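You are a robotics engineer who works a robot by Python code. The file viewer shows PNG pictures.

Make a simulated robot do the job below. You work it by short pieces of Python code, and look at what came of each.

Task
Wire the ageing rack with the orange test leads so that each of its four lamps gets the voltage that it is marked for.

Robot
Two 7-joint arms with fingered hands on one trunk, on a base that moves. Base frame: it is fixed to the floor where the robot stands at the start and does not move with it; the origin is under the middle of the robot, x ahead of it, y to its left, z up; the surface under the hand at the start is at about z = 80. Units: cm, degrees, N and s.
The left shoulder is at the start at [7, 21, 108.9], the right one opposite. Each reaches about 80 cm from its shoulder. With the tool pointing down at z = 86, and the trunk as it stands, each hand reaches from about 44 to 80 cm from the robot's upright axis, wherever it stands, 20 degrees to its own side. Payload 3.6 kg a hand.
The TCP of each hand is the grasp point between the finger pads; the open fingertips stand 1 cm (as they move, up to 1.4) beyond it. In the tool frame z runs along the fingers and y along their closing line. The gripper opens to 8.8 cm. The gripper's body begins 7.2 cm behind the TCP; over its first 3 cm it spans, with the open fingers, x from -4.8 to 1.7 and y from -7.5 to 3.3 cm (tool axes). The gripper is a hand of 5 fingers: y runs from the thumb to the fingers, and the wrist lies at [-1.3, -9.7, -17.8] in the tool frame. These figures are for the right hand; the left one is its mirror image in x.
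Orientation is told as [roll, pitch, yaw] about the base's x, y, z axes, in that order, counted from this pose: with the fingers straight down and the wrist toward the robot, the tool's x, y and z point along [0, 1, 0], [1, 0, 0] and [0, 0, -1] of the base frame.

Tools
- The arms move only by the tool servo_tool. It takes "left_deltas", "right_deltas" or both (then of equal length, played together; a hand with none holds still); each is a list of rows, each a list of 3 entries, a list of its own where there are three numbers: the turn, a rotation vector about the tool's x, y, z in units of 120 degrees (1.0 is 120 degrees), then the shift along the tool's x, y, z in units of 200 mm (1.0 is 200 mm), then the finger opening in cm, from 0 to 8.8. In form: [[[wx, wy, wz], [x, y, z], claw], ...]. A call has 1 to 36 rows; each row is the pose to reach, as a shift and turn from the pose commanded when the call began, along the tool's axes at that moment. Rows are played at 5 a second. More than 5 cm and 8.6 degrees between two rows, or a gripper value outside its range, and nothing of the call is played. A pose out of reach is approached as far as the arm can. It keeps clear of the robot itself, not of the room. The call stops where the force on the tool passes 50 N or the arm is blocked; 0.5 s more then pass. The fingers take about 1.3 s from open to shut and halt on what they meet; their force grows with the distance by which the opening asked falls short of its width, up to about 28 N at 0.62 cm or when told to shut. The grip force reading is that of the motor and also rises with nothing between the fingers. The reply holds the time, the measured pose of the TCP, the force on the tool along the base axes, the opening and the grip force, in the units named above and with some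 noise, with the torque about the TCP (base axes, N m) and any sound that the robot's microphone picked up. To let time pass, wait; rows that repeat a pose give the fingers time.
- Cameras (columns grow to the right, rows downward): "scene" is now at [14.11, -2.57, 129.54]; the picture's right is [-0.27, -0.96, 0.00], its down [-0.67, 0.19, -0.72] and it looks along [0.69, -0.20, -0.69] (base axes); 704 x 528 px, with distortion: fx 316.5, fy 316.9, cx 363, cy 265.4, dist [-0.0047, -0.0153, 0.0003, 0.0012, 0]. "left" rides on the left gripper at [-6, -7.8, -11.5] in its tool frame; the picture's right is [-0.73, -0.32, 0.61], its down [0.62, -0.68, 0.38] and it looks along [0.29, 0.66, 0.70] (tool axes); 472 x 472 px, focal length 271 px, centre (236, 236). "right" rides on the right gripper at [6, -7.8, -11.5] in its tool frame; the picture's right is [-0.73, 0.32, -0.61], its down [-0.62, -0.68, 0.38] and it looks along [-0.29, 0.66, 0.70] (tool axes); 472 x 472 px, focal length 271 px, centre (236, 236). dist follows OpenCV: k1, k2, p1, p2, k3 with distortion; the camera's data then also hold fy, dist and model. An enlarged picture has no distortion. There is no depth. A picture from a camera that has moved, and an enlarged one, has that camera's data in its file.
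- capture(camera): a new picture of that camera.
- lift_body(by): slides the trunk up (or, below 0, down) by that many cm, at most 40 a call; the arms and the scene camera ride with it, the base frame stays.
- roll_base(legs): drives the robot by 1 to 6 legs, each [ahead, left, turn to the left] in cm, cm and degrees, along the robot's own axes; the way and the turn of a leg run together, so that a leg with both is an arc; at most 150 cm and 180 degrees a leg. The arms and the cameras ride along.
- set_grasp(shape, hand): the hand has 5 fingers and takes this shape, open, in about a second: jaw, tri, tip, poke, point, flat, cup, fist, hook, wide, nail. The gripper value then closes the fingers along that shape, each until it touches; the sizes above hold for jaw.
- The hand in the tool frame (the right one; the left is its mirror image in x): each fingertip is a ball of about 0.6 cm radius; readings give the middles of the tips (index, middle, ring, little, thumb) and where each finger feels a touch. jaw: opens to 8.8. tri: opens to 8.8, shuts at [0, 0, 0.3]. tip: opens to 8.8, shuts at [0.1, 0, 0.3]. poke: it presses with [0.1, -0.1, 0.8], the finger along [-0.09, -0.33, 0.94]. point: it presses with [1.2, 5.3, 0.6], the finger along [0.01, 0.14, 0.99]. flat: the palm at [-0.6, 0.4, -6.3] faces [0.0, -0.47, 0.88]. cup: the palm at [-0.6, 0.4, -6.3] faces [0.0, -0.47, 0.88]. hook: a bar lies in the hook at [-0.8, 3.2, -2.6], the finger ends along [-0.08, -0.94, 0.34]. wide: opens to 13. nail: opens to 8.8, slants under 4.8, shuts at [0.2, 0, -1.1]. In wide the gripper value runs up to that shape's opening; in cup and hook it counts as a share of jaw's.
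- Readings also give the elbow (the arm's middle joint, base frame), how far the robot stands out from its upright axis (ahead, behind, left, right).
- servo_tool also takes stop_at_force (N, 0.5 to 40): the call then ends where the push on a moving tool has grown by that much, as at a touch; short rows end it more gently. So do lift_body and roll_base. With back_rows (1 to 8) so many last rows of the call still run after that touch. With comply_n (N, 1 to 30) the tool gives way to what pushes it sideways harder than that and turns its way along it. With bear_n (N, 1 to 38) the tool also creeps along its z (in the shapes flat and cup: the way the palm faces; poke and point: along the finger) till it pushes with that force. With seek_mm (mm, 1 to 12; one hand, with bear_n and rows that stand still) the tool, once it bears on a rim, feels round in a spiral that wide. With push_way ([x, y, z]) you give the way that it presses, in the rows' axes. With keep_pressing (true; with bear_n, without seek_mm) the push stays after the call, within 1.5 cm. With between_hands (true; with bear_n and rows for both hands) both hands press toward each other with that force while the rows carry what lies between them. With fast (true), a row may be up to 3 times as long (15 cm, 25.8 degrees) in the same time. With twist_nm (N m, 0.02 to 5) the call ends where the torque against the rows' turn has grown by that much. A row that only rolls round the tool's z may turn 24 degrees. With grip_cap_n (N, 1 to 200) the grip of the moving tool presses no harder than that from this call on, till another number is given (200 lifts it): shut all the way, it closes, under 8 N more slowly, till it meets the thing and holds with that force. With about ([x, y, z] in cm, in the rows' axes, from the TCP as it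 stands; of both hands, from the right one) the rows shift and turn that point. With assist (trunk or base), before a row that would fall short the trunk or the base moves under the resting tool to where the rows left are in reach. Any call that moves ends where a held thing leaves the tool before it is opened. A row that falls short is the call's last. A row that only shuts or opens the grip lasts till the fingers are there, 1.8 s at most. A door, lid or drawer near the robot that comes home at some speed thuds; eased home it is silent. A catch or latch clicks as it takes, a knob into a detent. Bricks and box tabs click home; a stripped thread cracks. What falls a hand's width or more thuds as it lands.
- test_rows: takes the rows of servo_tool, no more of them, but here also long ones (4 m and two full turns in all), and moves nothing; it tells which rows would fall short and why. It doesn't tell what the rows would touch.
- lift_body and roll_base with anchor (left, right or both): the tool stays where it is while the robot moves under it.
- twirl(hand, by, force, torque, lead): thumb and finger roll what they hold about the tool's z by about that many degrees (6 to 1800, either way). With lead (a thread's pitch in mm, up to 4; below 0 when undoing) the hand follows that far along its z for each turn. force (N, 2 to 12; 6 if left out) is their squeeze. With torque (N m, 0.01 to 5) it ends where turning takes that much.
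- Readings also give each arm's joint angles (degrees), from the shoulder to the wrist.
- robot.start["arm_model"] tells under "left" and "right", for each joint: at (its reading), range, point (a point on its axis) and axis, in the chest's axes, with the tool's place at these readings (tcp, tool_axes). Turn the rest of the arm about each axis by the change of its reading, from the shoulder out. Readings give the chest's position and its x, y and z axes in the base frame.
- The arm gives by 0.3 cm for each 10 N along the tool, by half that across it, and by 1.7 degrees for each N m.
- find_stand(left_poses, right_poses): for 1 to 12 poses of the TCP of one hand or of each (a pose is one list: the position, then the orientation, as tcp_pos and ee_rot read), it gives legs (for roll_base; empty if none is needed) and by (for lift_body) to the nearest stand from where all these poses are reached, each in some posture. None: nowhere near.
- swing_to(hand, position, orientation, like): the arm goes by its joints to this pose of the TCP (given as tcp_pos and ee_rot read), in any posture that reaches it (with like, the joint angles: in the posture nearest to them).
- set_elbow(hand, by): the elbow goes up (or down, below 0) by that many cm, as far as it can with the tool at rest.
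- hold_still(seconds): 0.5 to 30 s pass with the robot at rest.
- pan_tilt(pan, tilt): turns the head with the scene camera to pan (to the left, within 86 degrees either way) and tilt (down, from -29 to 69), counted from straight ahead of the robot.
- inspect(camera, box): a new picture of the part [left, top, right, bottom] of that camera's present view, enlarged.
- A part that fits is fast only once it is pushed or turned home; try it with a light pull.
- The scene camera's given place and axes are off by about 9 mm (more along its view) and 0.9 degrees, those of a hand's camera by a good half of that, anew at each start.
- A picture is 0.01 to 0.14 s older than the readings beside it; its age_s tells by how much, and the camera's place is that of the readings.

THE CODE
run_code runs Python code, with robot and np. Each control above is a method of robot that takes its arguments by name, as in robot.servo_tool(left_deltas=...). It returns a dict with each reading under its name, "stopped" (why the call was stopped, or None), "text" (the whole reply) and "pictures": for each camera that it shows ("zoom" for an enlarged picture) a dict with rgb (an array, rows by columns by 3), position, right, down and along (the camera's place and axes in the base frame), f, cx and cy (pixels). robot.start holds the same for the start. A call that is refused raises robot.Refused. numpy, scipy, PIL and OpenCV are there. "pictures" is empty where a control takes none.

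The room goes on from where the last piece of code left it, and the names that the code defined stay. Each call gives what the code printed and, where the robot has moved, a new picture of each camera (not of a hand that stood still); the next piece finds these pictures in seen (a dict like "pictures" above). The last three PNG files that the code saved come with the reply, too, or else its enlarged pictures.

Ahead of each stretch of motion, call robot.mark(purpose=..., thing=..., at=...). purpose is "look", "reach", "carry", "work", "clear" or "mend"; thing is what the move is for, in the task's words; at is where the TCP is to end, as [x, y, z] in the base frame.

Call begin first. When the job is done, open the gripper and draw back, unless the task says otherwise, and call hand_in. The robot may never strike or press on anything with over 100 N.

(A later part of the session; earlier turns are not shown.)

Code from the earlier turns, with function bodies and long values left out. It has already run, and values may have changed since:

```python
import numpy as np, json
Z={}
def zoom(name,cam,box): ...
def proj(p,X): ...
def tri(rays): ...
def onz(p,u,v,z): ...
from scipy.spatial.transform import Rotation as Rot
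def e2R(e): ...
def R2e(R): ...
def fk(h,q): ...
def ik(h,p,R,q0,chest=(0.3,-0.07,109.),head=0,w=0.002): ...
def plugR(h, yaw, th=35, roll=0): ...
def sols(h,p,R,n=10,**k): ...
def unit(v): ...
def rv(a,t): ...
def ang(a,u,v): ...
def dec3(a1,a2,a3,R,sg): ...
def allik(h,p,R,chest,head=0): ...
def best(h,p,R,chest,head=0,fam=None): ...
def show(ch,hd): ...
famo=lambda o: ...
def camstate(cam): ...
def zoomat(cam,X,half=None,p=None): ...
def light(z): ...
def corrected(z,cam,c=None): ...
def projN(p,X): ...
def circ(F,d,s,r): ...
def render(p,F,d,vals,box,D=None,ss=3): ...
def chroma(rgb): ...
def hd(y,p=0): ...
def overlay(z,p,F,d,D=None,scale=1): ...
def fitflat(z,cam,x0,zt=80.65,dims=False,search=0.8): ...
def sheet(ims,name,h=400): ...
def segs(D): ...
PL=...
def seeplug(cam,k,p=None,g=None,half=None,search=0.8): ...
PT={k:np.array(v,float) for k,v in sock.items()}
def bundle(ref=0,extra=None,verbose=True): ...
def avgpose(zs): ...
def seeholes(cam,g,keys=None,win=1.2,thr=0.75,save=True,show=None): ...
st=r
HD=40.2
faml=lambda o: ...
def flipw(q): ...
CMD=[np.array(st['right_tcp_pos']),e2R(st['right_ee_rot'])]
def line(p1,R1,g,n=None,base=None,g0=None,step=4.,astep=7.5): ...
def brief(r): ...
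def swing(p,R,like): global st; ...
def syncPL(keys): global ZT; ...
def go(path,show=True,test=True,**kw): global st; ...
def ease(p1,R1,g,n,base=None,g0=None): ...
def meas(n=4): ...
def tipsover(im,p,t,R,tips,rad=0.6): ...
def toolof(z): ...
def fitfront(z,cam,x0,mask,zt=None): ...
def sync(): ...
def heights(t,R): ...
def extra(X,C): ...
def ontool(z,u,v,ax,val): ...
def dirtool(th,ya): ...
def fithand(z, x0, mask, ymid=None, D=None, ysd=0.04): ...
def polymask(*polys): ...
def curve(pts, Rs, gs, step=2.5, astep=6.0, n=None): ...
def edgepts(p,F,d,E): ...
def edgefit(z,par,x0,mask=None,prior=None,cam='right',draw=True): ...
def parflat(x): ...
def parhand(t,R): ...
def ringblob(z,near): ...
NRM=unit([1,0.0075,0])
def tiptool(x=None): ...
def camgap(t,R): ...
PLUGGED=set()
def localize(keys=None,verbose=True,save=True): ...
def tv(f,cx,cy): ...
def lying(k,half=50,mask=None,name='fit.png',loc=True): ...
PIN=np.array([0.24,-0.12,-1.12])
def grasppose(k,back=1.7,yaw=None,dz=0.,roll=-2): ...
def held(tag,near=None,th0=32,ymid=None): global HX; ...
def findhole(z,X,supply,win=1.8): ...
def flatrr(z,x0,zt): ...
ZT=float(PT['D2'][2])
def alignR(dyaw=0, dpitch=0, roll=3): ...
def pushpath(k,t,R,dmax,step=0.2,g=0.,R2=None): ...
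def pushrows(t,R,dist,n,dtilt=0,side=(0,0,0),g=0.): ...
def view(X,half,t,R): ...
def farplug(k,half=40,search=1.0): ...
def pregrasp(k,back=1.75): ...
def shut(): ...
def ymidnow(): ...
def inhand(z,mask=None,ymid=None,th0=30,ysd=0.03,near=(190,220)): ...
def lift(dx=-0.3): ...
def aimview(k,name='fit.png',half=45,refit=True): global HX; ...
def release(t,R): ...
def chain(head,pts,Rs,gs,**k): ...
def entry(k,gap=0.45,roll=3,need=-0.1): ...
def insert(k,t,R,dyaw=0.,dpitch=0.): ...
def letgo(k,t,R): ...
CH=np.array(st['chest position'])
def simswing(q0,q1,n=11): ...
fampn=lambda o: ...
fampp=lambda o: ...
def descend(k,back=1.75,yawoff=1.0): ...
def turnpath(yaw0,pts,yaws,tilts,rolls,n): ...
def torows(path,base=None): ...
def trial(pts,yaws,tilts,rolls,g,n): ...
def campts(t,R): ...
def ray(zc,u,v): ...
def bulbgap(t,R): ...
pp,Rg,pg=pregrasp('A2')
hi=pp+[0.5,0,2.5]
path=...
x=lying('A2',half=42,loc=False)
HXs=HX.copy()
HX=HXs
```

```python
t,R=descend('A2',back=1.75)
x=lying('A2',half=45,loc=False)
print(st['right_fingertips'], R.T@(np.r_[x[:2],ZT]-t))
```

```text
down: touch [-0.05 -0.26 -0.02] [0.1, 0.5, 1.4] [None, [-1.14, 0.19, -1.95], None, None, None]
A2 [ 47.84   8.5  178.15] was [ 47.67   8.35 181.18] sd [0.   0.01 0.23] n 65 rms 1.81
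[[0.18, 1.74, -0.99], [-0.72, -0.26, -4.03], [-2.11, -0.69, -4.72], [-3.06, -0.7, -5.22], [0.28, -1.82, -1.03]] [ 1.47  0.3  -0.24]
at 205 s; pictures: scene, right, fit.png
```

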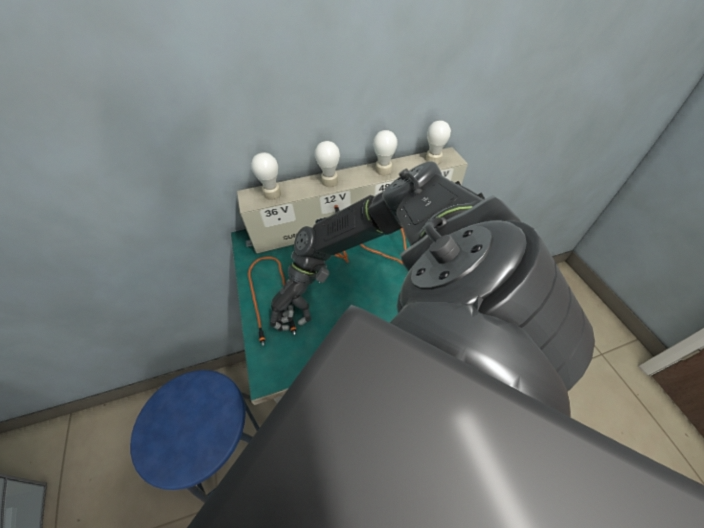

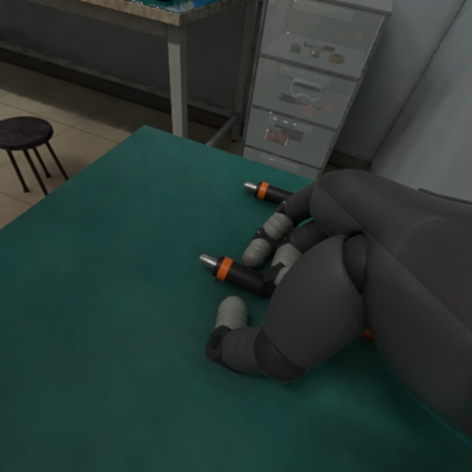

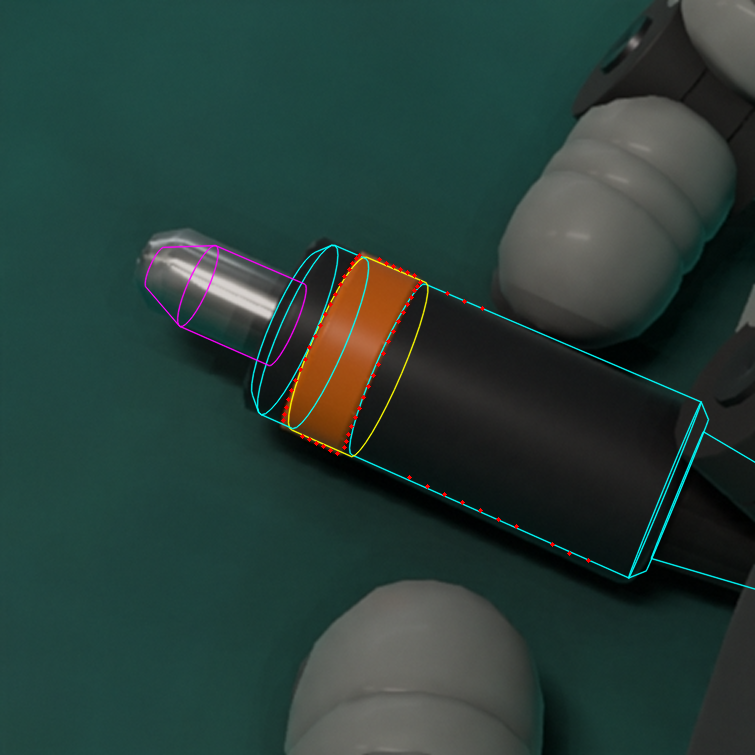

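```python
HXs=HX.copy()
for ym in (0.0,0.15,0.3):
    im=held('h0',ymid=ym,th0=28,near=(200,190)); t,R=sync(); print(ym,HX,'F world',t+R@HX[:3])
HX=HXs; heights(t,R); sheet([im],'held.png',755)
```

```text
F [ 1.67  0.06 -0.54] tilt,yaw [26.36  1.45] scale 0.984 n 70 rms 0.84 ymid 0.0
   pinch at s=-1.50, tips above axis by -0.21, side -0.06
0.0 [ 1.67  0.06 -0.54 26.36  1.45] F world [47.86  8.28 81.04]
F [ 1.6   0.19 -0.36] tilt,yaw [26.31  1.7 ] scale 1.002 n 63 rms 0.48 ymid 0.15
   pinch at s=-1.52, tips above axis by -0.02, side -0.19
0.15 [ 1.6   0.19 -0.36 26.31  1.7 ] F world [47.82  8.4  80.85]
F [ 1.53  0.32 -0.18] tilt,yaw [26.19  1.39] scale 1.015 n 69 rms 0.83 ymid 0.3
   pinch at s=-1.54, tips above axis by 0.17, side -0.32
0.3 [ 1.53  0.32 -0.18 26.19  1.39] F world [47.78  8.52 80.67]
tips [49.3  10.   80.61] [49.36  6.44 80.75]
touch [50.98  8.51 80.75]
at 205 s; pictures: held.png
```

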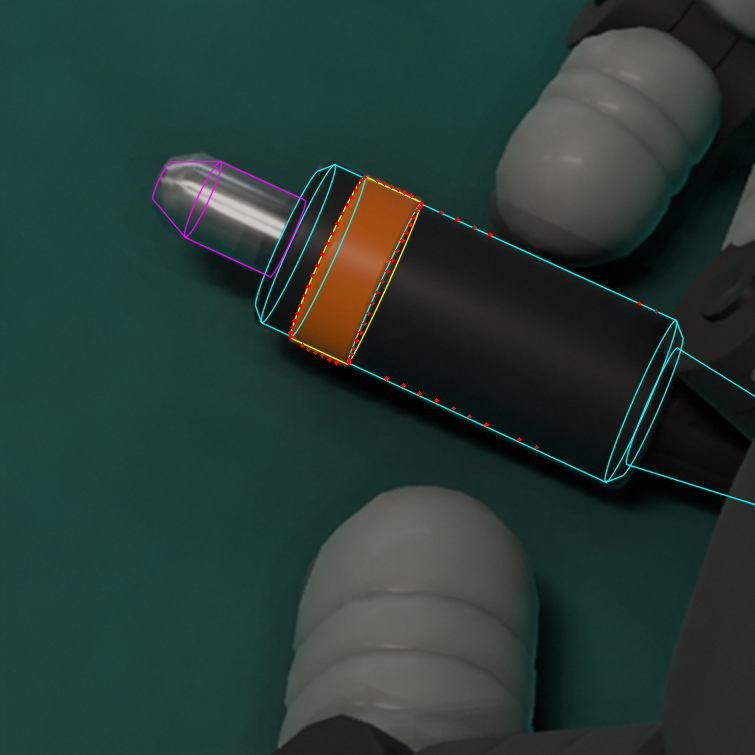

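```python
t,R=sync()
R2=plugR('right',180.5+1.0,31.5,0.0)
c=t+R@PIN+np.array([0.3,0.28,0.])
go([(t+[0.05,0.05,0.18],R,2.1),(c-R2@PIN+[0,0,0.15],R2,2.1),(c-R2@PIN+[0,0,0.03],R2,2.1)],test=False,show=False)
print(st['right_force'],st.get('right_touch'))
shut()
im=held('h0',ymid=ymidnow(),th0=30); print(HX); sheet([im],'held.png',755)
```

```text
[0.4, -0.1, 0.4] None
stopped: None | t 208.0
  right_tcp_pos [49.43, 8.63, 79.49]
  right_ee_rot [31.3, 0.1, 91.7]
  right_force [-0.2, 0.5, 2.8]
  right_moment [0.03, -0.03, 0.04]
  right_gripper_width 0.72
  right_grasp_force 5.2
  right_joint angles [43.6, 55.6, -85.2, 66.1, 140.0, -51.8, -68.9]
  right_elbow [44.93, -16.62, 114.09]
  chest position [0.46, 4.24, 127.95]
  > right_mean force: [0.17, 0.12, 2.98]
  > right_fingertips: [[0.3, 0.7, -1.12], [-0.77, -0.27, -4.31], [-2.14, -0.62, -4.92], [-3.0, -0.63, -5.4], [0.27, -1.33, -1.22]]
  > right_touch: [[0.16, 0.65, -0.91], -, -, -, [0.21, -0.87, -0.95]]
  > right joints allow a turn about the tool's z of: [30.0, -30.0]
tips [49.51  9.4  80.78] [49.64  7.37 80.85]
touch [49.52  9.35 80.53]
touch [49.54  7.83 80.59]
F [ 1.81 -0.24 -0.02] tilt,yaw [31.09  0.07] scale 1.007 n 60 rms 0.38 ymid -0.22
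   pinch at s=-1.90, tips above axis by 0.20, side -0.08
[ 1.81 -0.24 -0.02 31.09  0.07]
at 208 s; pictures: scene, right, held.png
```

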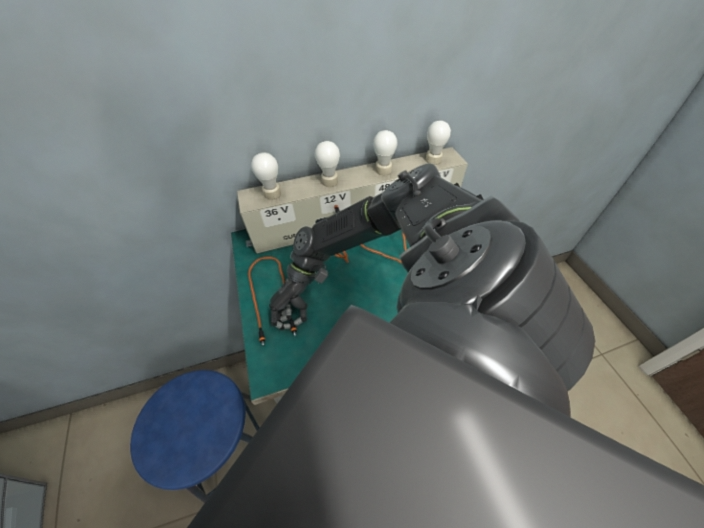

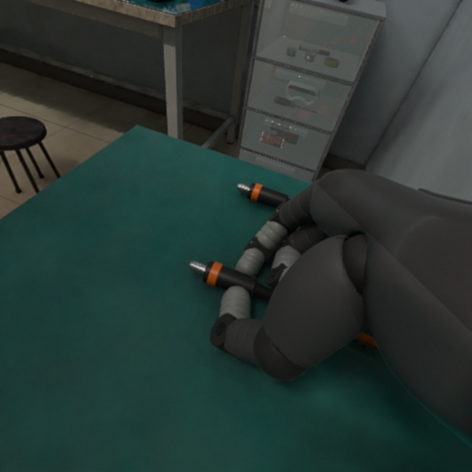

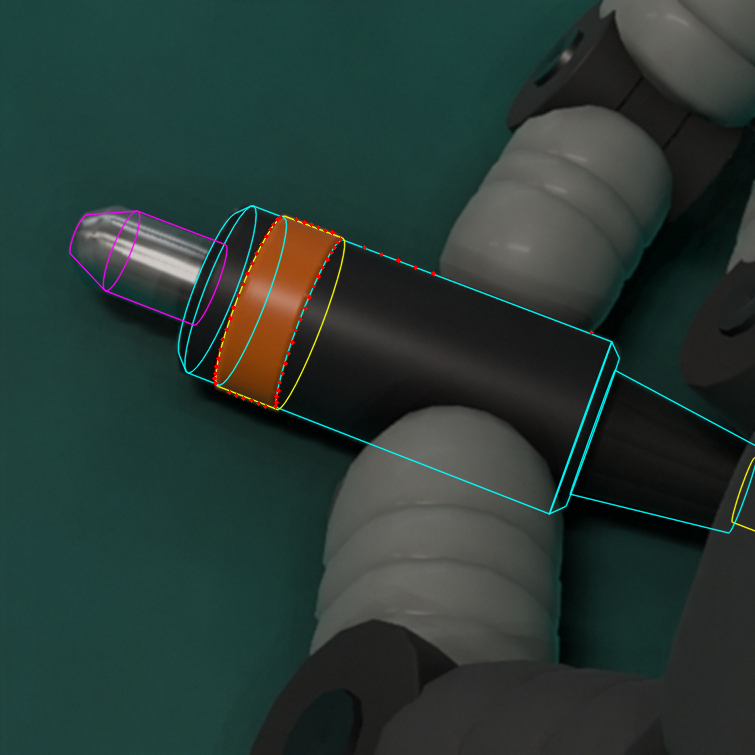

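```python
R1=alignR(1,1,3); goal=PT['S36']-0.45*NRM-R1@tiptool()
robot.mark(purpose='carry',thing='plug of the last orange lead to the 36 V supply socket',at=np.round(goal,1).tolist())
lift(-0.3)
im=held('h1',ymid=ymidnow(),th0=30); print(HX); sheet([im],'held.png',755)
t,R=sync()
goal,R1=entry('S36',roll=3); print(goal)
pts=[[51,5,86],[52.5,0,88],[54,-7,89],[57,-14,88.5],[61.5,-18,86.5],goal+[-5,1.4,1.8]]
Rs=[plugR('right',y,31,r) for y,r in zip([168,130,85,42,14],[0,5,12,12,6])]+[Rot.from_euler('z',2,degrees=True).as_matrix()@R1]
path=curve(pts,Rs,[0.]*6,n=33)
a=[CMD]+path; print(max(np.degrees(Rot.from_matrix(a[i][1].T@a[i+1][1]).magnitude()) for i in range(len(path))))
print(robot.test_rows(right_deltas=torows(path+[(goal+[-2,0.3,0.3],R1,0.),(goal,R1,0.),(goal+2*NRM,R1,0.)]))['text'][:300])
```

```text
stopped: None | t 209.5
  right_tcp_pos [50.08, 8.84, 81.85]
  right_ee_rot [31.3, 0.2, 91.7]
  right_force [-0.8, -0.1, -0.3]
  right_moment [-0.02, 0.0, 0.0]
  right_gripper_width 0.52
  right_grasp_force 8.9
  right_joint angles [45.9, 58.2, -84.9, 69.8, 138.3, -52.6, -65.3]
  right_elbow [45.1, -17.33, 115.31]
  chest position [0.5, 4.24, 127.95]
  > right_fingertips: [[0.26, 0.7, -0.99], [-0.79, -0.2, -4.91], [-2.01, -0.42, -5.42], [-3.04, -0.5, -5.84], [0.17, -1.21, -1.14]]
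  > right_touch: [[0.25, 0.43, -0.98], -, -, -, [0.18, -0.82, -1.08]]
  > right joints allow a turn about the tool's z of: [30.0, -30.0]
F [ 1.77 -0.37 -0.05] tilt,yaw [29.91 -3.52] scale 0.998 n 64 rms 0.49 ymid -0.26
   pinch at s=-1.85, tips above axis by 0.10, side -0.00
[ 1.77 -0.37 -0.05 29.91 -3.52]
entry misalign 0.5 final camgap 0.09
[ 71.81 -20.67  82.33]
6.689905954733608
every row is in reach
right fingertips at the last pose, as now bent (base frame): [[73.8, -21.7, 83.2], [71.0, -20.8, 86.1], [69.5, -20.5, 85.9], [68.4, -20.4, 85.7], [73.7, -19.8, 83.4]]
at 209 s; pictures: scene, right, held.png
```

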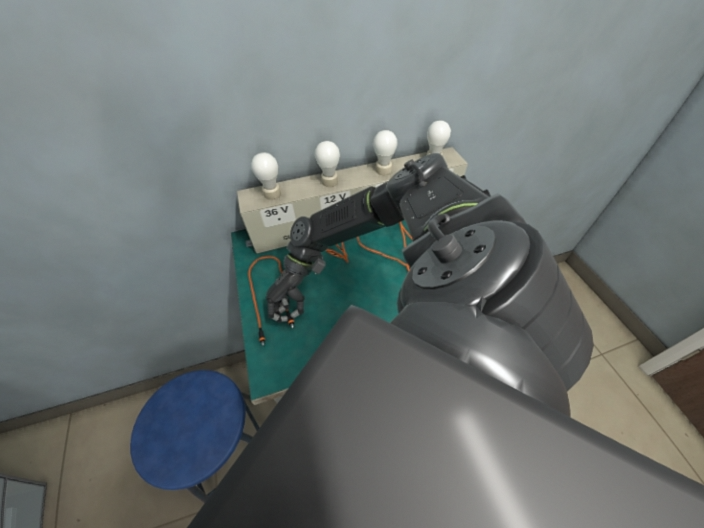

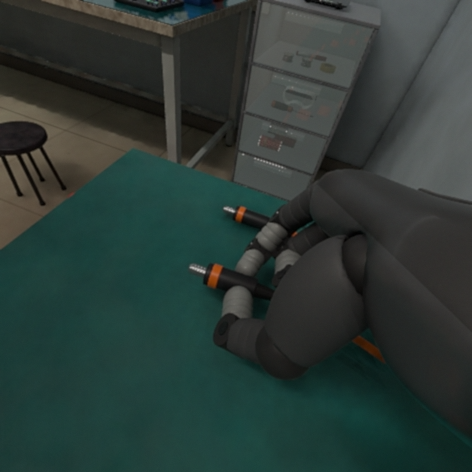

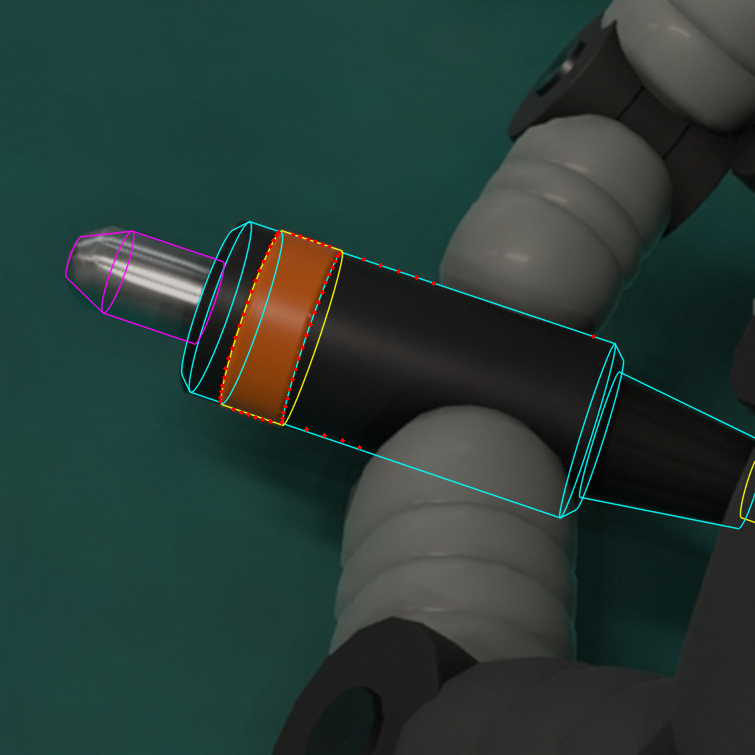

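```python
go(path)
t,R=localize()
im=held('c0',ymid=ymidnow(),th0=HX[3]); print(HX)
sheet([im],'held.png',755)
zoom('sc','scene',[225,190,445,355])
```

```text
stopped: None | t 218.0
  right_tcp_pos [66.86, -19.7, 84.01]
  right_ee_rot [30.2, 3.3, -90.2]
  right_force [-0.1, -0.7, 0.0]
  right_moment [-0.01, 0.04, -0.05]
  right_gripper_width 0.37
  right_grasp_force 8.6
  right_joint angles [-1.6, 19.2, 30.7, 86.9, -22.6, -77.0, 114.4]
  right_elbow [27.69, -14.98, 99.51]
  chest position [0.31, 4.2, 127.98]
  > right_fingertips: [[0.3, 0.58, -0.94], [-0.79, -0.2, -4.91], [-2.01, -0.42, -5.42], [-3.04, -0.5, -5.84], [0.39, -1.1, -1.07]]
  > right_touch: [[0.27, 0.34, -0.76], -, -, -, [0.32, -0.7, -0.93]]
  > right joints allow a turn about the tool's z of: [170.0, -360.0]
localize ['S36'] [-0.09 -0.01 -0.04  0.    0.02 -0.01] res 0.3
F [ 1.9  -0.2  -0.01] tilt,yaw [23.42  1.49] scale 1.002 n 65 rms 0.40 ymid -0.25
   pinch at s=-1.82, tips above axis by 0.30, side -0.01
[ 1.9  -0.2  -0.01 23.42  1.49]
sc (525, 704, 3) 1005.0 441.8 239.7
at 220 s; pictures: scene, right, held.png, sc.png
```

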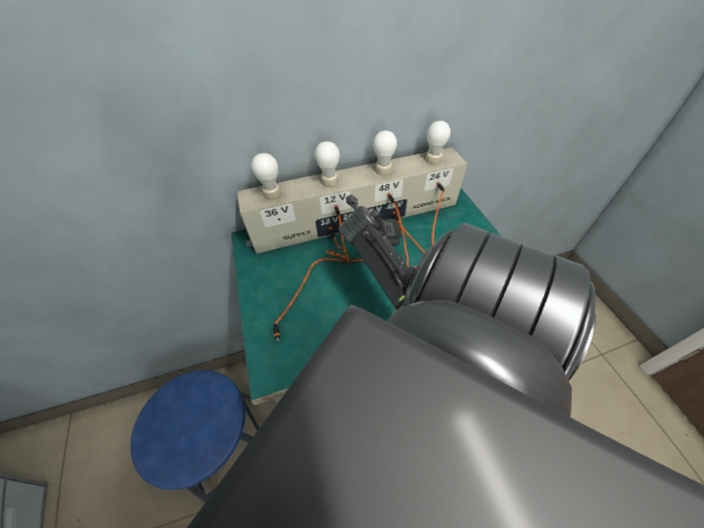

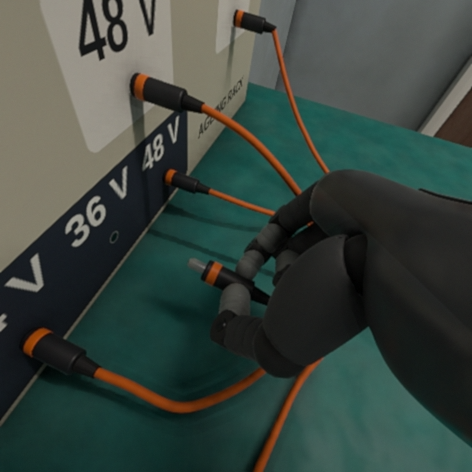

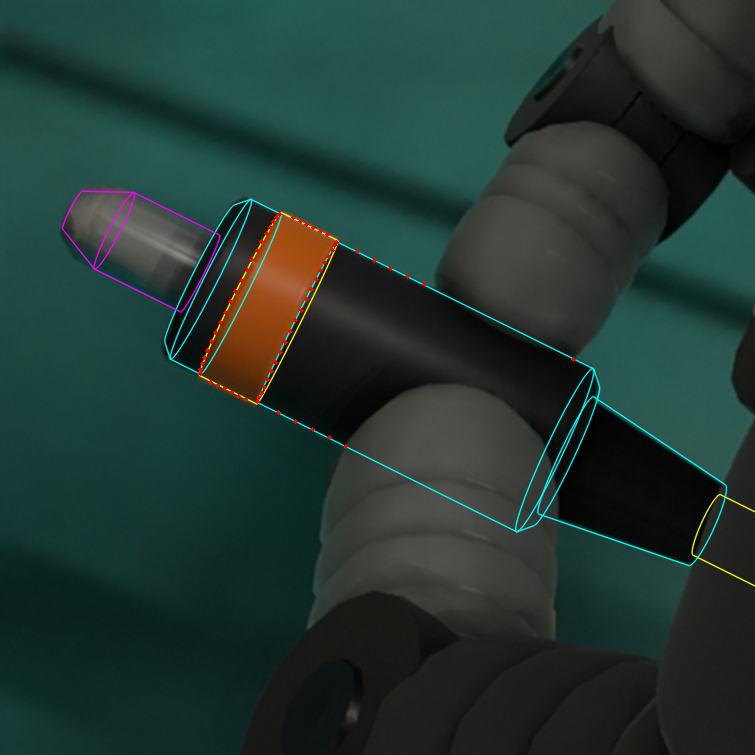

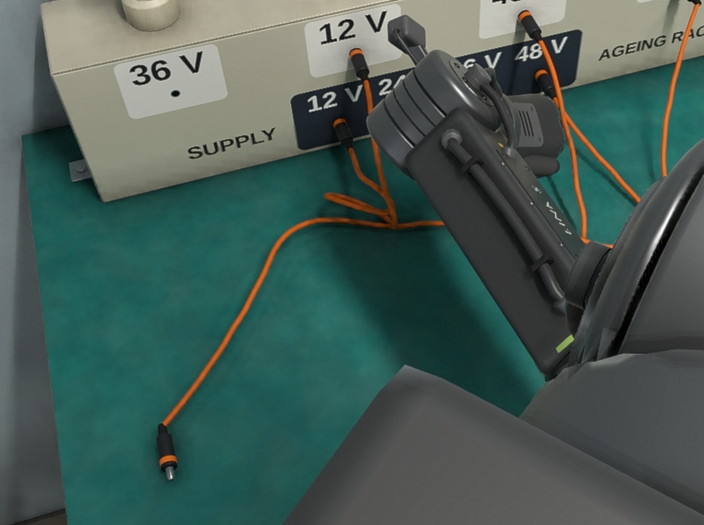

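```python
R1=alignR(0.5,2.5,0); goal=PT['S36']-0.5*NRM-R1@tiptool(); print(goal,R2e(R1),'camgap at goal %.2f, at mouth %.2f, home %.2f'%(camgap(goal,R1),camgap(goal+0.85*NRM,R1),camgap(goal+1.8*NRM,R1)))
print('cam box',campts(goal+1.8*NRM,R1).min(0),campts(goal+1.8*NRM,R1).max(0))
path=curve([goal+[-2.2,0.5,0.2],goal],[R1,R1],[0.,0.],n=9)
go(path,stop_at_force=6)
t,R=aimview('S36')
f=np.array(st['right_fingertips']); m=(f[0]+f[4])/2; d=dirtool(*HX[3:]); v=m-HX[:3]; print('pinch s %.2f above %.2f'%(v@d,(v-(v@d)*d)@np.cross([0,1,0],d)))
```

```text
[ 71.58 -20.69  82.41] [ 25.92  -0.12 -87.59] camgap at goal 1.65, at mouth 0.80, home -0.15
cam box [ 71.59 -14.08  94.2 ] [ 74.8  -10.22  97.88]
stopped: None | t 222.5
  right_tcp_pos [71.74, -20.54, 82.39]
  right_ee_rot [25.7, -0.3, -87.7]
  right_force [-0.4, 0.3, -0.4]
  right_moment [0.01, 0.03, -0.01]
  right_gripper_width 0.37
  right_grasp_force 9.3
  right_joint angles [11.2, 21.6, 32.8, 67.8, -29.2, -69.5, 107.2]
  right_elbow [33.09, -11.76, 101.24]
  chest position [0.33, 4.2, 127.95]
  > right_fingertips: [[0.3, 0.58, -0.94], [-0.79, -0.2, -4.91], [-2.01, -0.42, -5.42], [-3.04, -0.5, -5.84], [0.16, -1.09, -1.2]]
  > right_touch: [[0.14, 0.27, -0.85], -, -, -, [0.2, -0.72, -0.85]]
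  > right joints allow a turn about the tool's z of: [80.0, -190.0]
localize ['S36'] [ 0.02  0.18 -0.08 -0.01  0.01  0.02] res 0.5
F [ 1.79 -0.32  0.05] tilt,yaw [25.78 -1.58] scale 0.995 n 66 rms 0.48 ymid -0.28
tip-hole [-0.46  0.24 -0.22] F-hole [-1.38  0.18 -0.22] plug yaw,pitch [ 3.89 -0.09] camgap 1.46
pinch s -1.89 above 0.33
at 224 s; pictures: scene, right, fit.png
```

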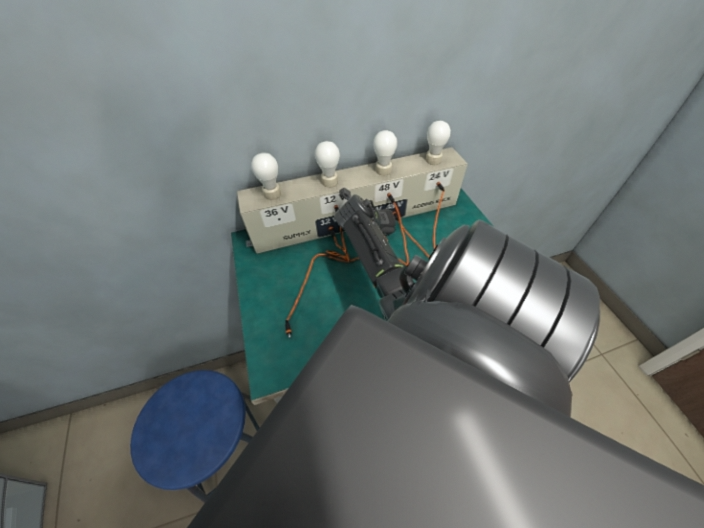

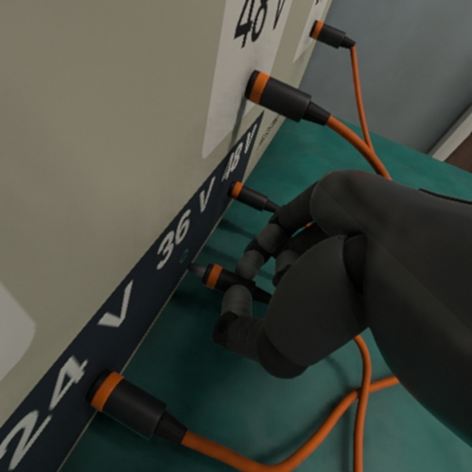

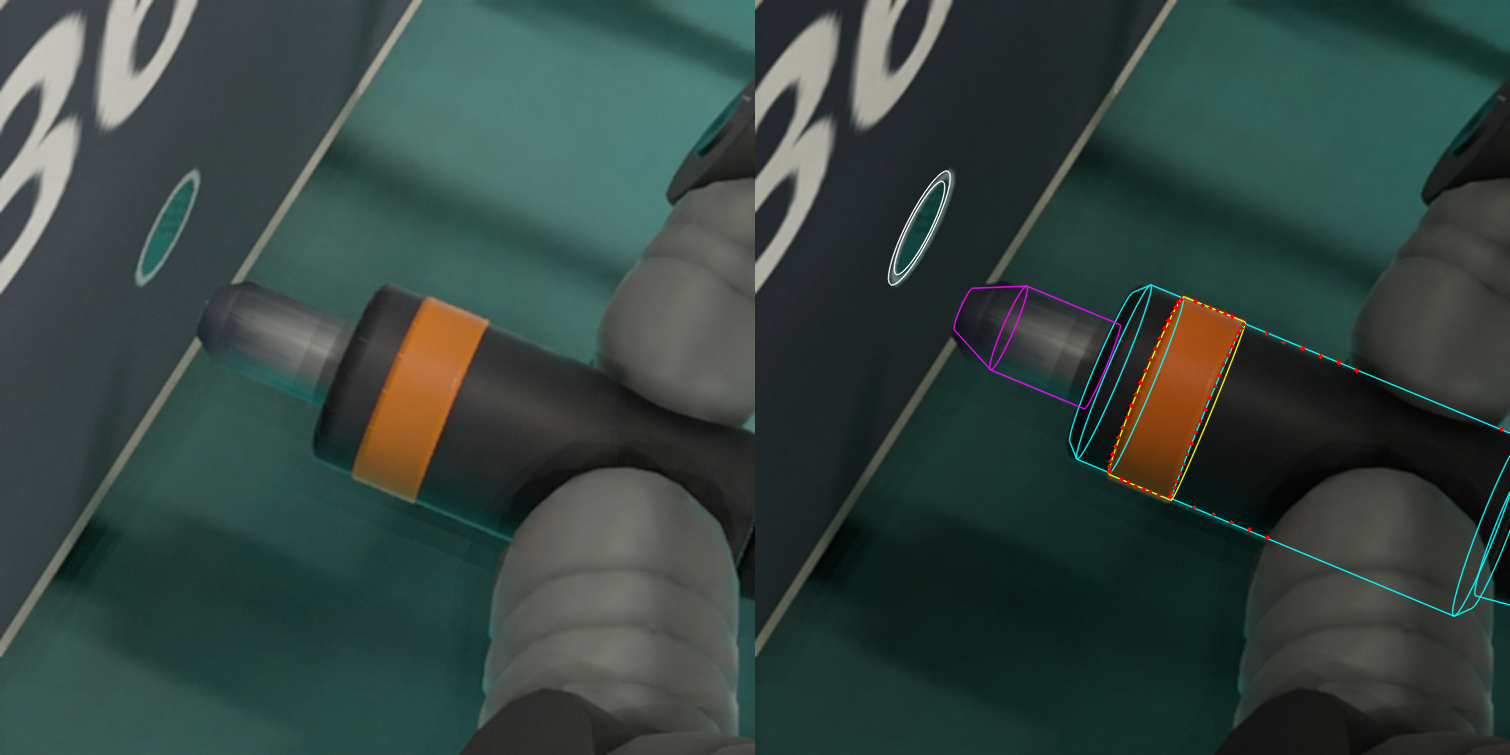

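```python
k='S36'
robot.mark(purpose='work',thing='plug into the 36 V supply socket',at=(t+1.4*NRM).tolist())
R2=Rot.from_euler('zy',[-2.5,-2.0],degrees=True).as_matrix()@R
pp_=pushpath(k,t,R,0.33,step=0.16,R2=R2)
pp_=[(pp_[0][0]-0.12*NRM,R2,0.)]+pp_
go(pp_,test=False,stop_at_force=3.5,show=False); print('mouth:',st['stopped'],st['right_force'],st['right_grasp_force'],st['right_gripper_width'])
t,R=aimview(k,name='mouth.png')
f=np.array(st['right_fingertips']); m=(f[0]+f[4])/2; d=dirtool(*HX[3:]); v=m-HX[:3]; print('pinch s %.2f above %.2f'%(v@d,(v-(v@d)*d)@np.cross([0,1,0],d)),R2e(R))
```

```text
mouth: stopped in row 6 (right hand): the force on the tool changed by as much as was asked; the commanded pose now lies on the row's line, as far along as the tool got [0.1, 0.9, 0.8] 18.0 0.37
localize [] [0. 0. 0. 0. 0. 0.] res None
F [ 1.69 -0.3   0.1 ] tilt,yaw [24.83  0.45] scale 0.999 n 56 rms 0.54 ymid -0.31
tip-hole [ 0.26  0.04 -0.05] F-hole [-0.66  0.05 -0.1 ] plug yaw,pitch [-0.64  2.94] camgap 0.83
pinch s -1.77 above 0.42 [ 27.77  -0.29 -90.2 ]
at 228 s; pictures: scene, right, mouth.png
```

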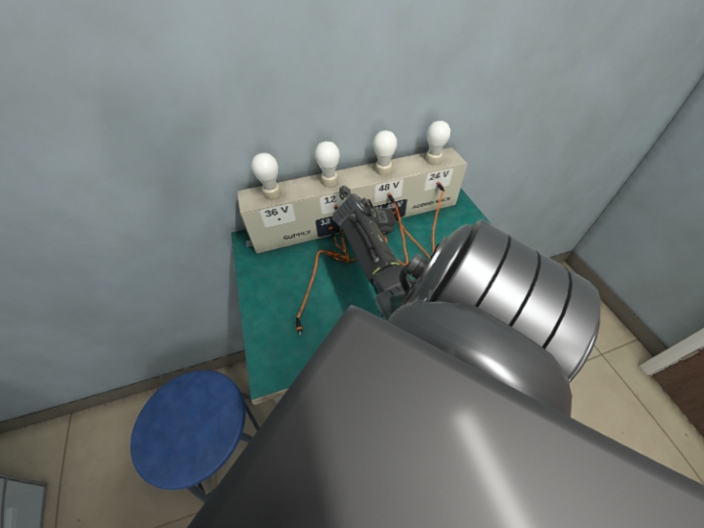

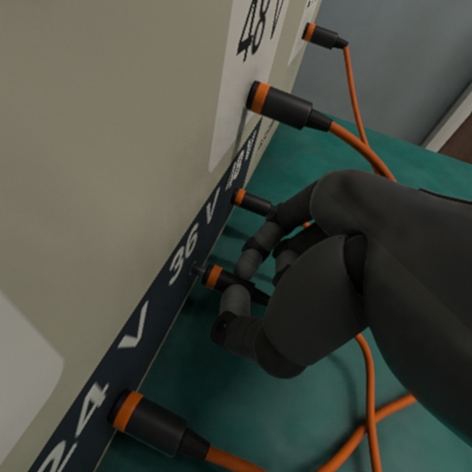

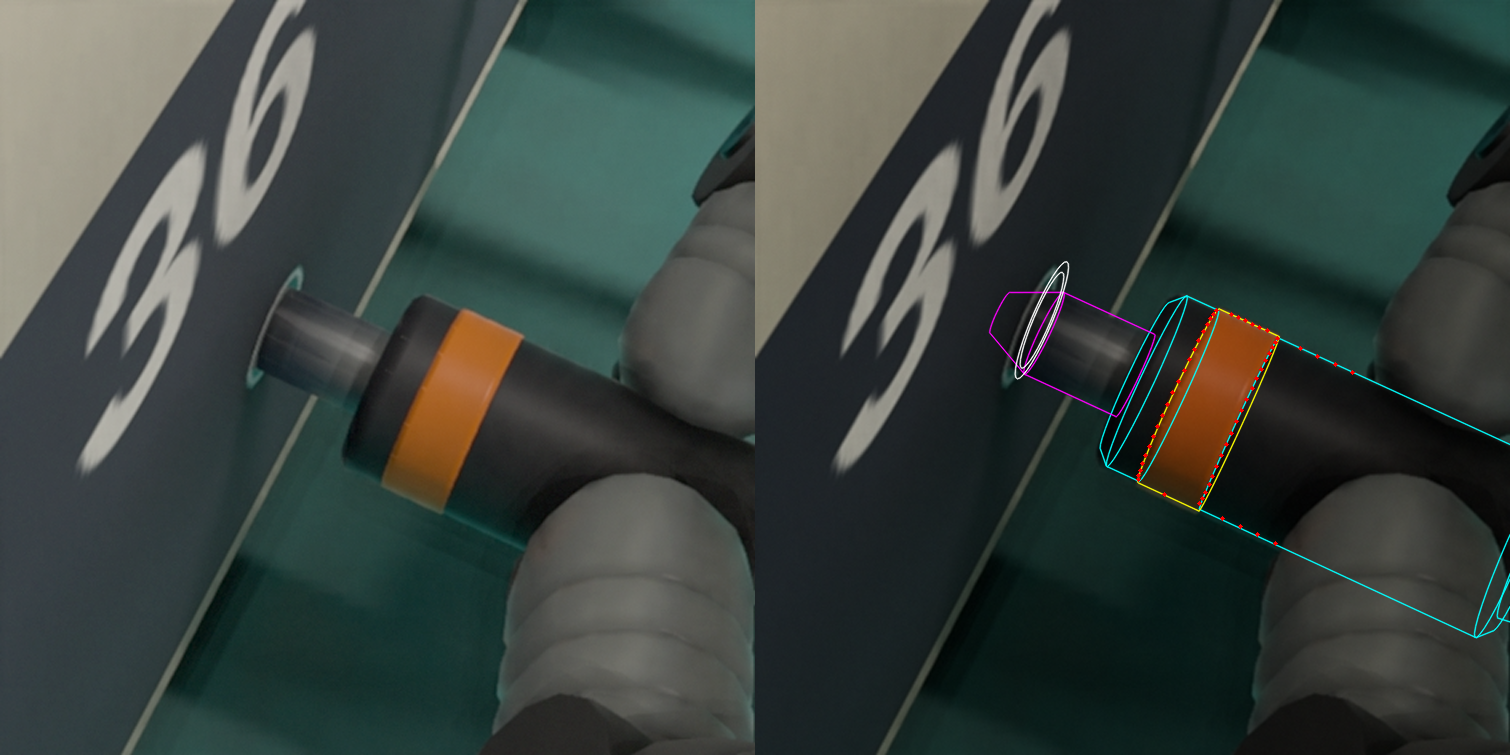

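```python
go(pushrows(t,R,0.72+0.6,7,3.6,side=(0,-0.03,0.02)),test=False,stop_at_force=14)
t,R=aimview('S36')
f=np.array(st['right_fingertips']); m=(f[0]+f[4])/2; d=dirtool(*HX[3:]); v=m-HX[:3]; print('pinch s %.2f above %.2f'%(v@d,(v-(v@d)*d)@np.cross([0,1,0],d)),R2e(R))
```

```text
stopped: None | t 230.5
  right_tcp_pos [73.42, -20.69, 82.55]
  right_ee_rot [31.3, -0.3, -90.5]
  right_force [-9.2, -0.3, -0.1]
  right_moment [0.02, -0.02, 0.04]
  right_gripper_width 0.43
  right_grasp_force 20.1
  right_joint angles [14.0, 22.1, 32.5, 62.6, -33.2, -65.0, 114.7]
  right_elbow [34.42, -11.34, 101.7]
  chest position [0.1, 4.25, 128.02]
  > right_fingertips: [[0.34, 0.69, -0.98], [-0.79, -0.2, -4.91], [-2.01, -0.42, -5.42], [-3.04, -0.5, -5.84], [0.04, -1.12, -1.21]]
  > right_touch: [[0.05, 0.34, -0.6], -, -, -, [0.03, -0.75, -0.69]]
  > right joints allow a turn about the tool's z of: [80.0, -180.0]
  > heard: snap
localize [] [0. 0. 0. 0. 0. 0.] res None
F [ 1.37 -0.29  0.1 ] tilt,yaw [28.31 -1.35] scale 1.001 n 51 rms 0.43 ymid -0.25
tip-hole [ 0.94 -0.1   0.02] F-hole [ 0.02 -0.12 -0.02] plug yaw,pitch [0.86 2.83] camgap 0.58
pinch s -1.61 above 0.49 [ 31.15  -0.36 -90.51]
at 231 s; pictures: scene, right, fit.png
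```

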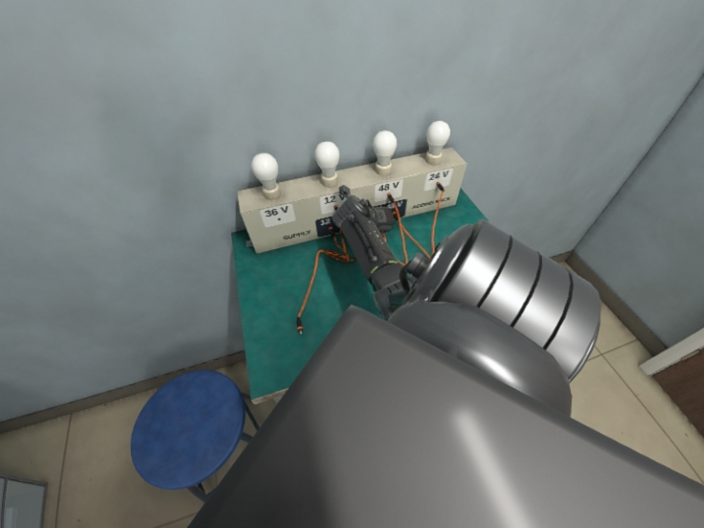

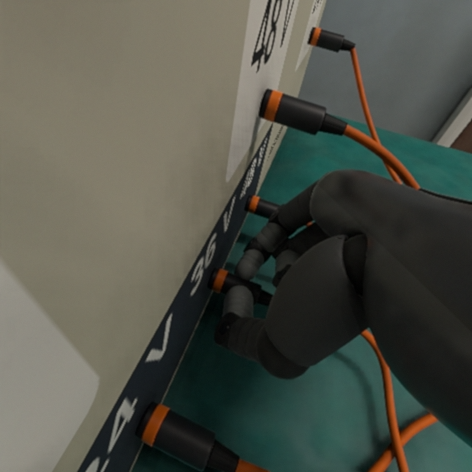

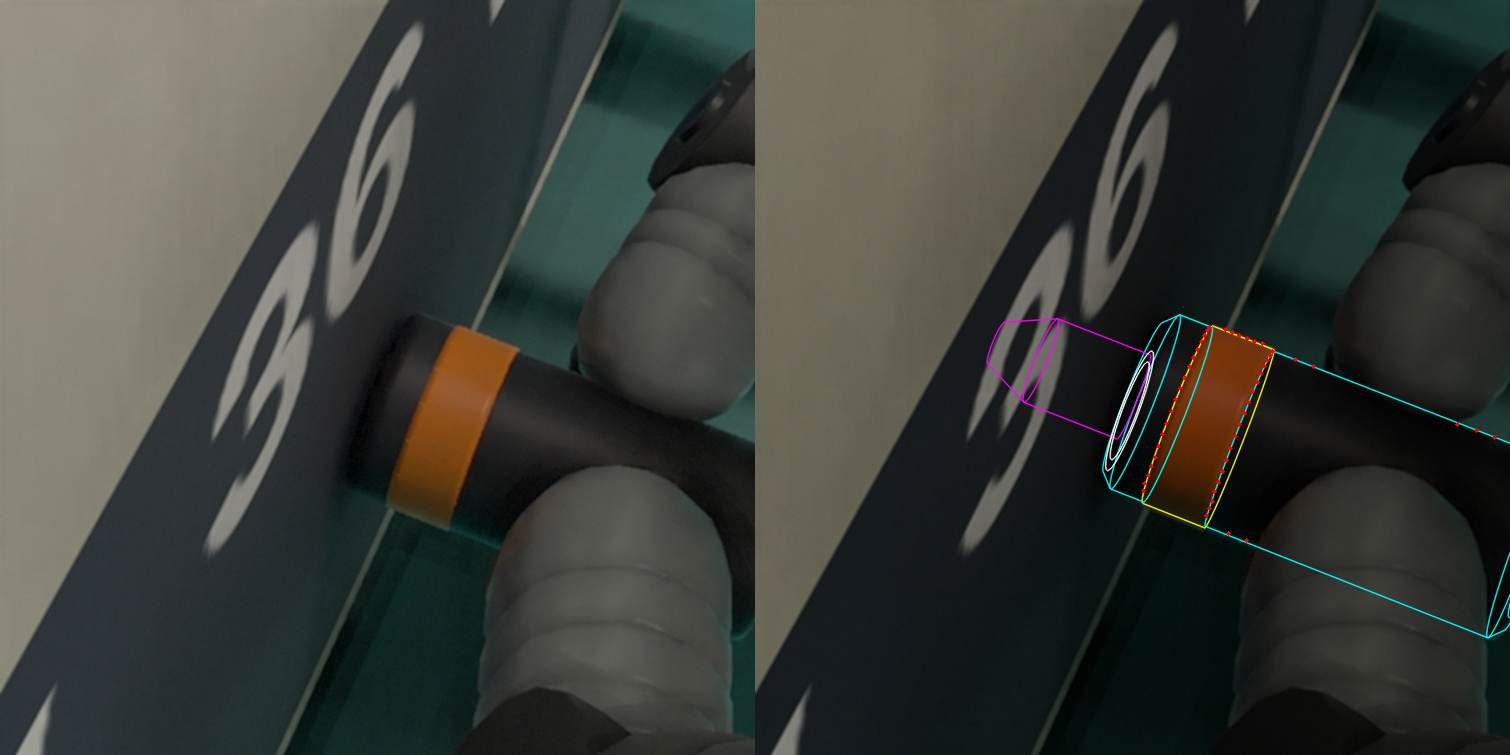

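```python
PLUGGED.add('S36')
robot.mark(purpose='clear',thing='plug in the 36 V supply socket',at=(t+[-1.8,0.7,1.7]).tolist())
rel=release(t,R); print([(np.round(r[0]-t,2),r[2]) for r in rel])
go(rel+[(t+[-1.8,0.7,1.7],R,2.4)],test=False,show=False); print('let go:',st['stopped'],st['right_force']); t,R=sync()
z=zoom('sA','scene',[260,235,400,345])
```

```text
[(array([-0.45, -0.  ,  0.  ]), 0.0), (array([-0.45, -0.  ,  0.  ]), 2.4), (array([-0.75, -0.  ,  0.6 ]), 2.4)]
let go: None [0.2, 0.3, -0.6]
sA (525, 704, 3) 1509.3 509.8 144.8
at 233 s; pictures: scene, right, sA.png
```

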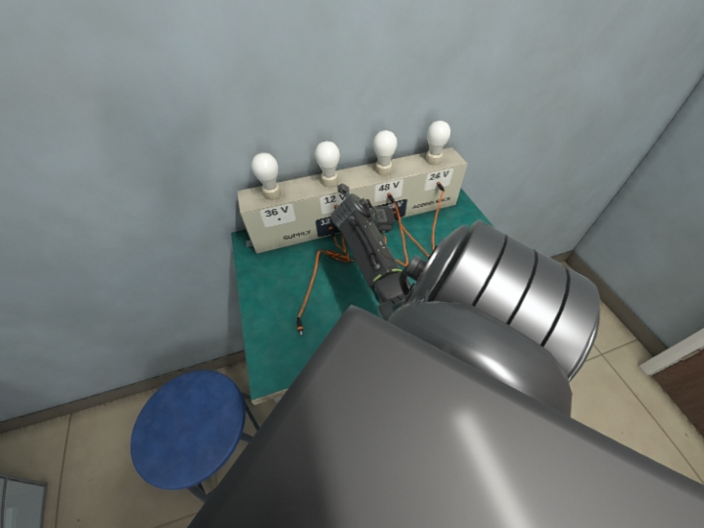

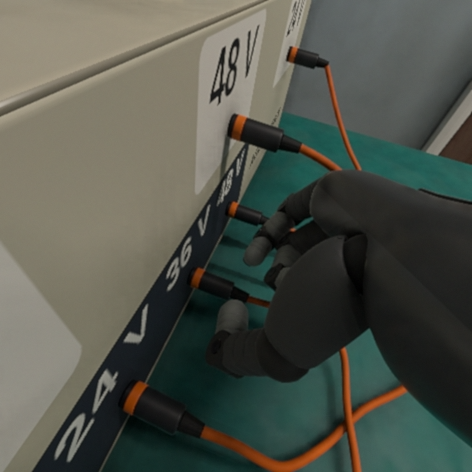

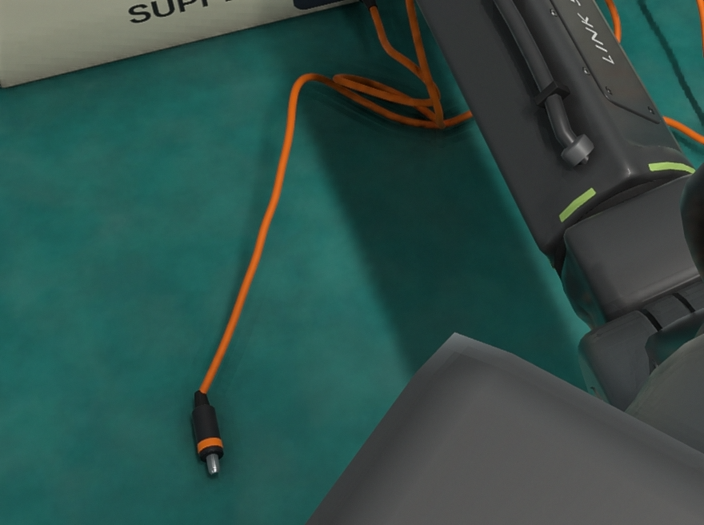

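```python
zc=corrected(Z['sA'],'scene')
a=onz(zc,211,454,ZT); b=onz(zc,201,396,ZT-0.1); yaw=float(np.degrees(np.arctan2(a[1]-b[1],a[0]-b[0]))%360); print(a,b,yaw)
for uv in [(240,300),(275,195),(300,82),(430,124),(465,117)]: print(uv,np.round(onz(zc,uv[0],uv[1],80.5),1))
PL['A1']=[a[0],a[1],yaw]
TILT=28
pp,Rg,pg=pregrasp('A1'); print(pp,pg,R2e(Rg))
hi=pp+[0.5,0,2.5]
path=trial([[65,-18.8,87],[58.5,-14,90],[54,-6,90.5],[52,2,88],hi],[4,32,85,145,yaw],[31,31,30,29,28],[3,10,12,3,0.5],2.3,32)
print(robot.test_rows(right_deltas=torows(path+[(pg,Rg,2.3)]))['text'][:200])
HXs=HX.copy()
for tl in (19,25):
  for ro in (-5,0,5,10,15,20):
    HX=np.array([1.85,-0.28,-0.25,tl,-2.]); R1=alignR(1,1,ro); g=PT['L36']+0.9*NRM-R1@tiptool(); o=[]
    for fam in (faml,famo):
        bb=best('right',g,R1,CH,HD,fam); o.append(None if bb is None else np.round(bb[:8]).astype(int).tolist())
    print(tl,ro,'bulb %.1f'%bulbgap(g+0.5*NRM,R1),o)
HX=HXs
```

```text
[47.77  7.01 80.68] [51.05  6.82 80.58] 176.77079141503256
(240, 300) [55.9  3.8 80.5]
(275, 195) [61.9  0.5 80.5]
(300, 82) [69.3 -2.7 80.5]
(430, 124) [63.9 -8.9 80.5]
(465, 117) [ 63.8 -10.9  80.5]
[50.4   6.97 81.47] [49.21  7.04 79.57] [28.    0.5  86.77]
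max step 2.1 cm 7.2 deg every row is in reach
right fingertips at the last pose, as now bent (base frame): [[51.2, 8.8, 84.8], [53.3, 6.6, 87.0], [54.9, 6.2, 87.0], [55.9, 6.0, 87.0], [51.2, 5.1, 84.9]]
every row is in reach
right fingertips at the last pose, as now bent (base frame): [[49.6, 8.9, 80.4], [51.6, 6.7, 82.6], [53.2, 6.3, 82.6], [54.2, 6.1, 82.6], [49.5, 5.1, 80.5]]
19 -5 bulb 5.6 [[60, -11, 76, 48, 70, 67, -65, 12], [85, 28, -143, 48, -91, 77, -15, 4]]
19 0 bulb 4.5 [[58, -11, 71, 53, 81, 67, -70, 12], [85, 33, -137, 53, -96, 75, -14, 6]]
19 5 bulb 3.4 [[56, -11, 67, 57, 92, 69, -75, 12], [87, 36, -135, 57, -97, 72, -13, 9]]
19 10 bulb 2.4 [[55, -11, 66, 61, 99, 69, -79, 12], [87, 40, -132, 61, -99, 69, -12, 12]]
19 15 bulb 1.4 [[57, -11, 70, 64, 102, 68, -84, 12], [87, 44, -129, 64, -100, 66, -11, 15]]
19 20 bulb 0.6 [[56, -11, 71, 67, 109, 68, -87, 12], [86, 48, -125, 67, -102, 64, -12, 17]]
25 -5 bulb 6.0 [[51, -11, 58, 53, 85, 69, -63, 12], [85, 29, -141, 53, -100, 77, -7, 4]]
25 0 bulb 5.0 [[50, -11, 58, 58, 92, 69, -67, 12], [86, 33, -139, 58, -101, 74, -5, 7]]
25 5 bulb 4.0 [[49, -11, 57, 62, 99, 69, -71, 12], [87, 37, -137, 62, -103, 71, -3, 10]]
25 10 bulb 3.1 [[48, -11, 57, 65, 106, 69, -75, 12], [88, 40, -134, 65, -104, 68, -2, 13]]
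25 15 bulb 2.3 [[48, -11, 58, 68, 112, 69, -78, 12], [87, 44, -131, 68, -106, 65, -2, 16]]
25 20 bulb 1.5 [[49, -12, 62, 70, 116, 68, -82, 11], [86, 48, -127, 70, -108, 62, -1, 19]]
at 233 s; pictures: scene
```

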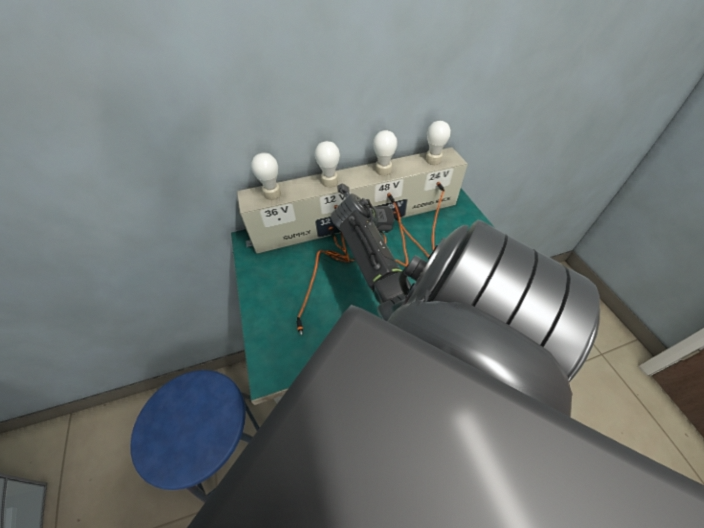

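```python
robot.mark(purpose='reach',thing='other plug of the last orange lead',at=np.round(pg,1).tolist())
go(path)
x=lying('A1',half=42,loc=False)
```

```text
stopped: None | t 240.0
  right_tcp_pos [50.88, 7.05, 83.86]
  right_ee_rot [28.3, 0.5, 87.1]
  right_force [-0.4, 0.2, -0.5]
  right_moment [-0.01, 0.0, 0.03]
  right_gripper_width 2.35
  right_grasp_force 0.2
  right_joint angles [8.6, 47.9, -18.0, 78.1, 95.9, -71.3, -47.5]
  right_elbow [37.6, -20.65, 107.44]
  chest position [0.32, 4.19, 127.99]
  > right_fingertips: [[0.2, 1.81, -0.95], [-0.74, -0.33, -3.96], [-2.08, -0.68, -4.77], [-3.0, -0.75, -5.26], [0.13, -1.76, -1.21]]
  > right joints allow a turn about the tool's z of: [170.0, -30.0]
A1 [ 47.58   6.91 177.86] was [ 47.77   7.01 176.77] sd [0.   0.   0.16] n 68 rms 0.35
at 240 s; pictures: scene, right, fit.png
```

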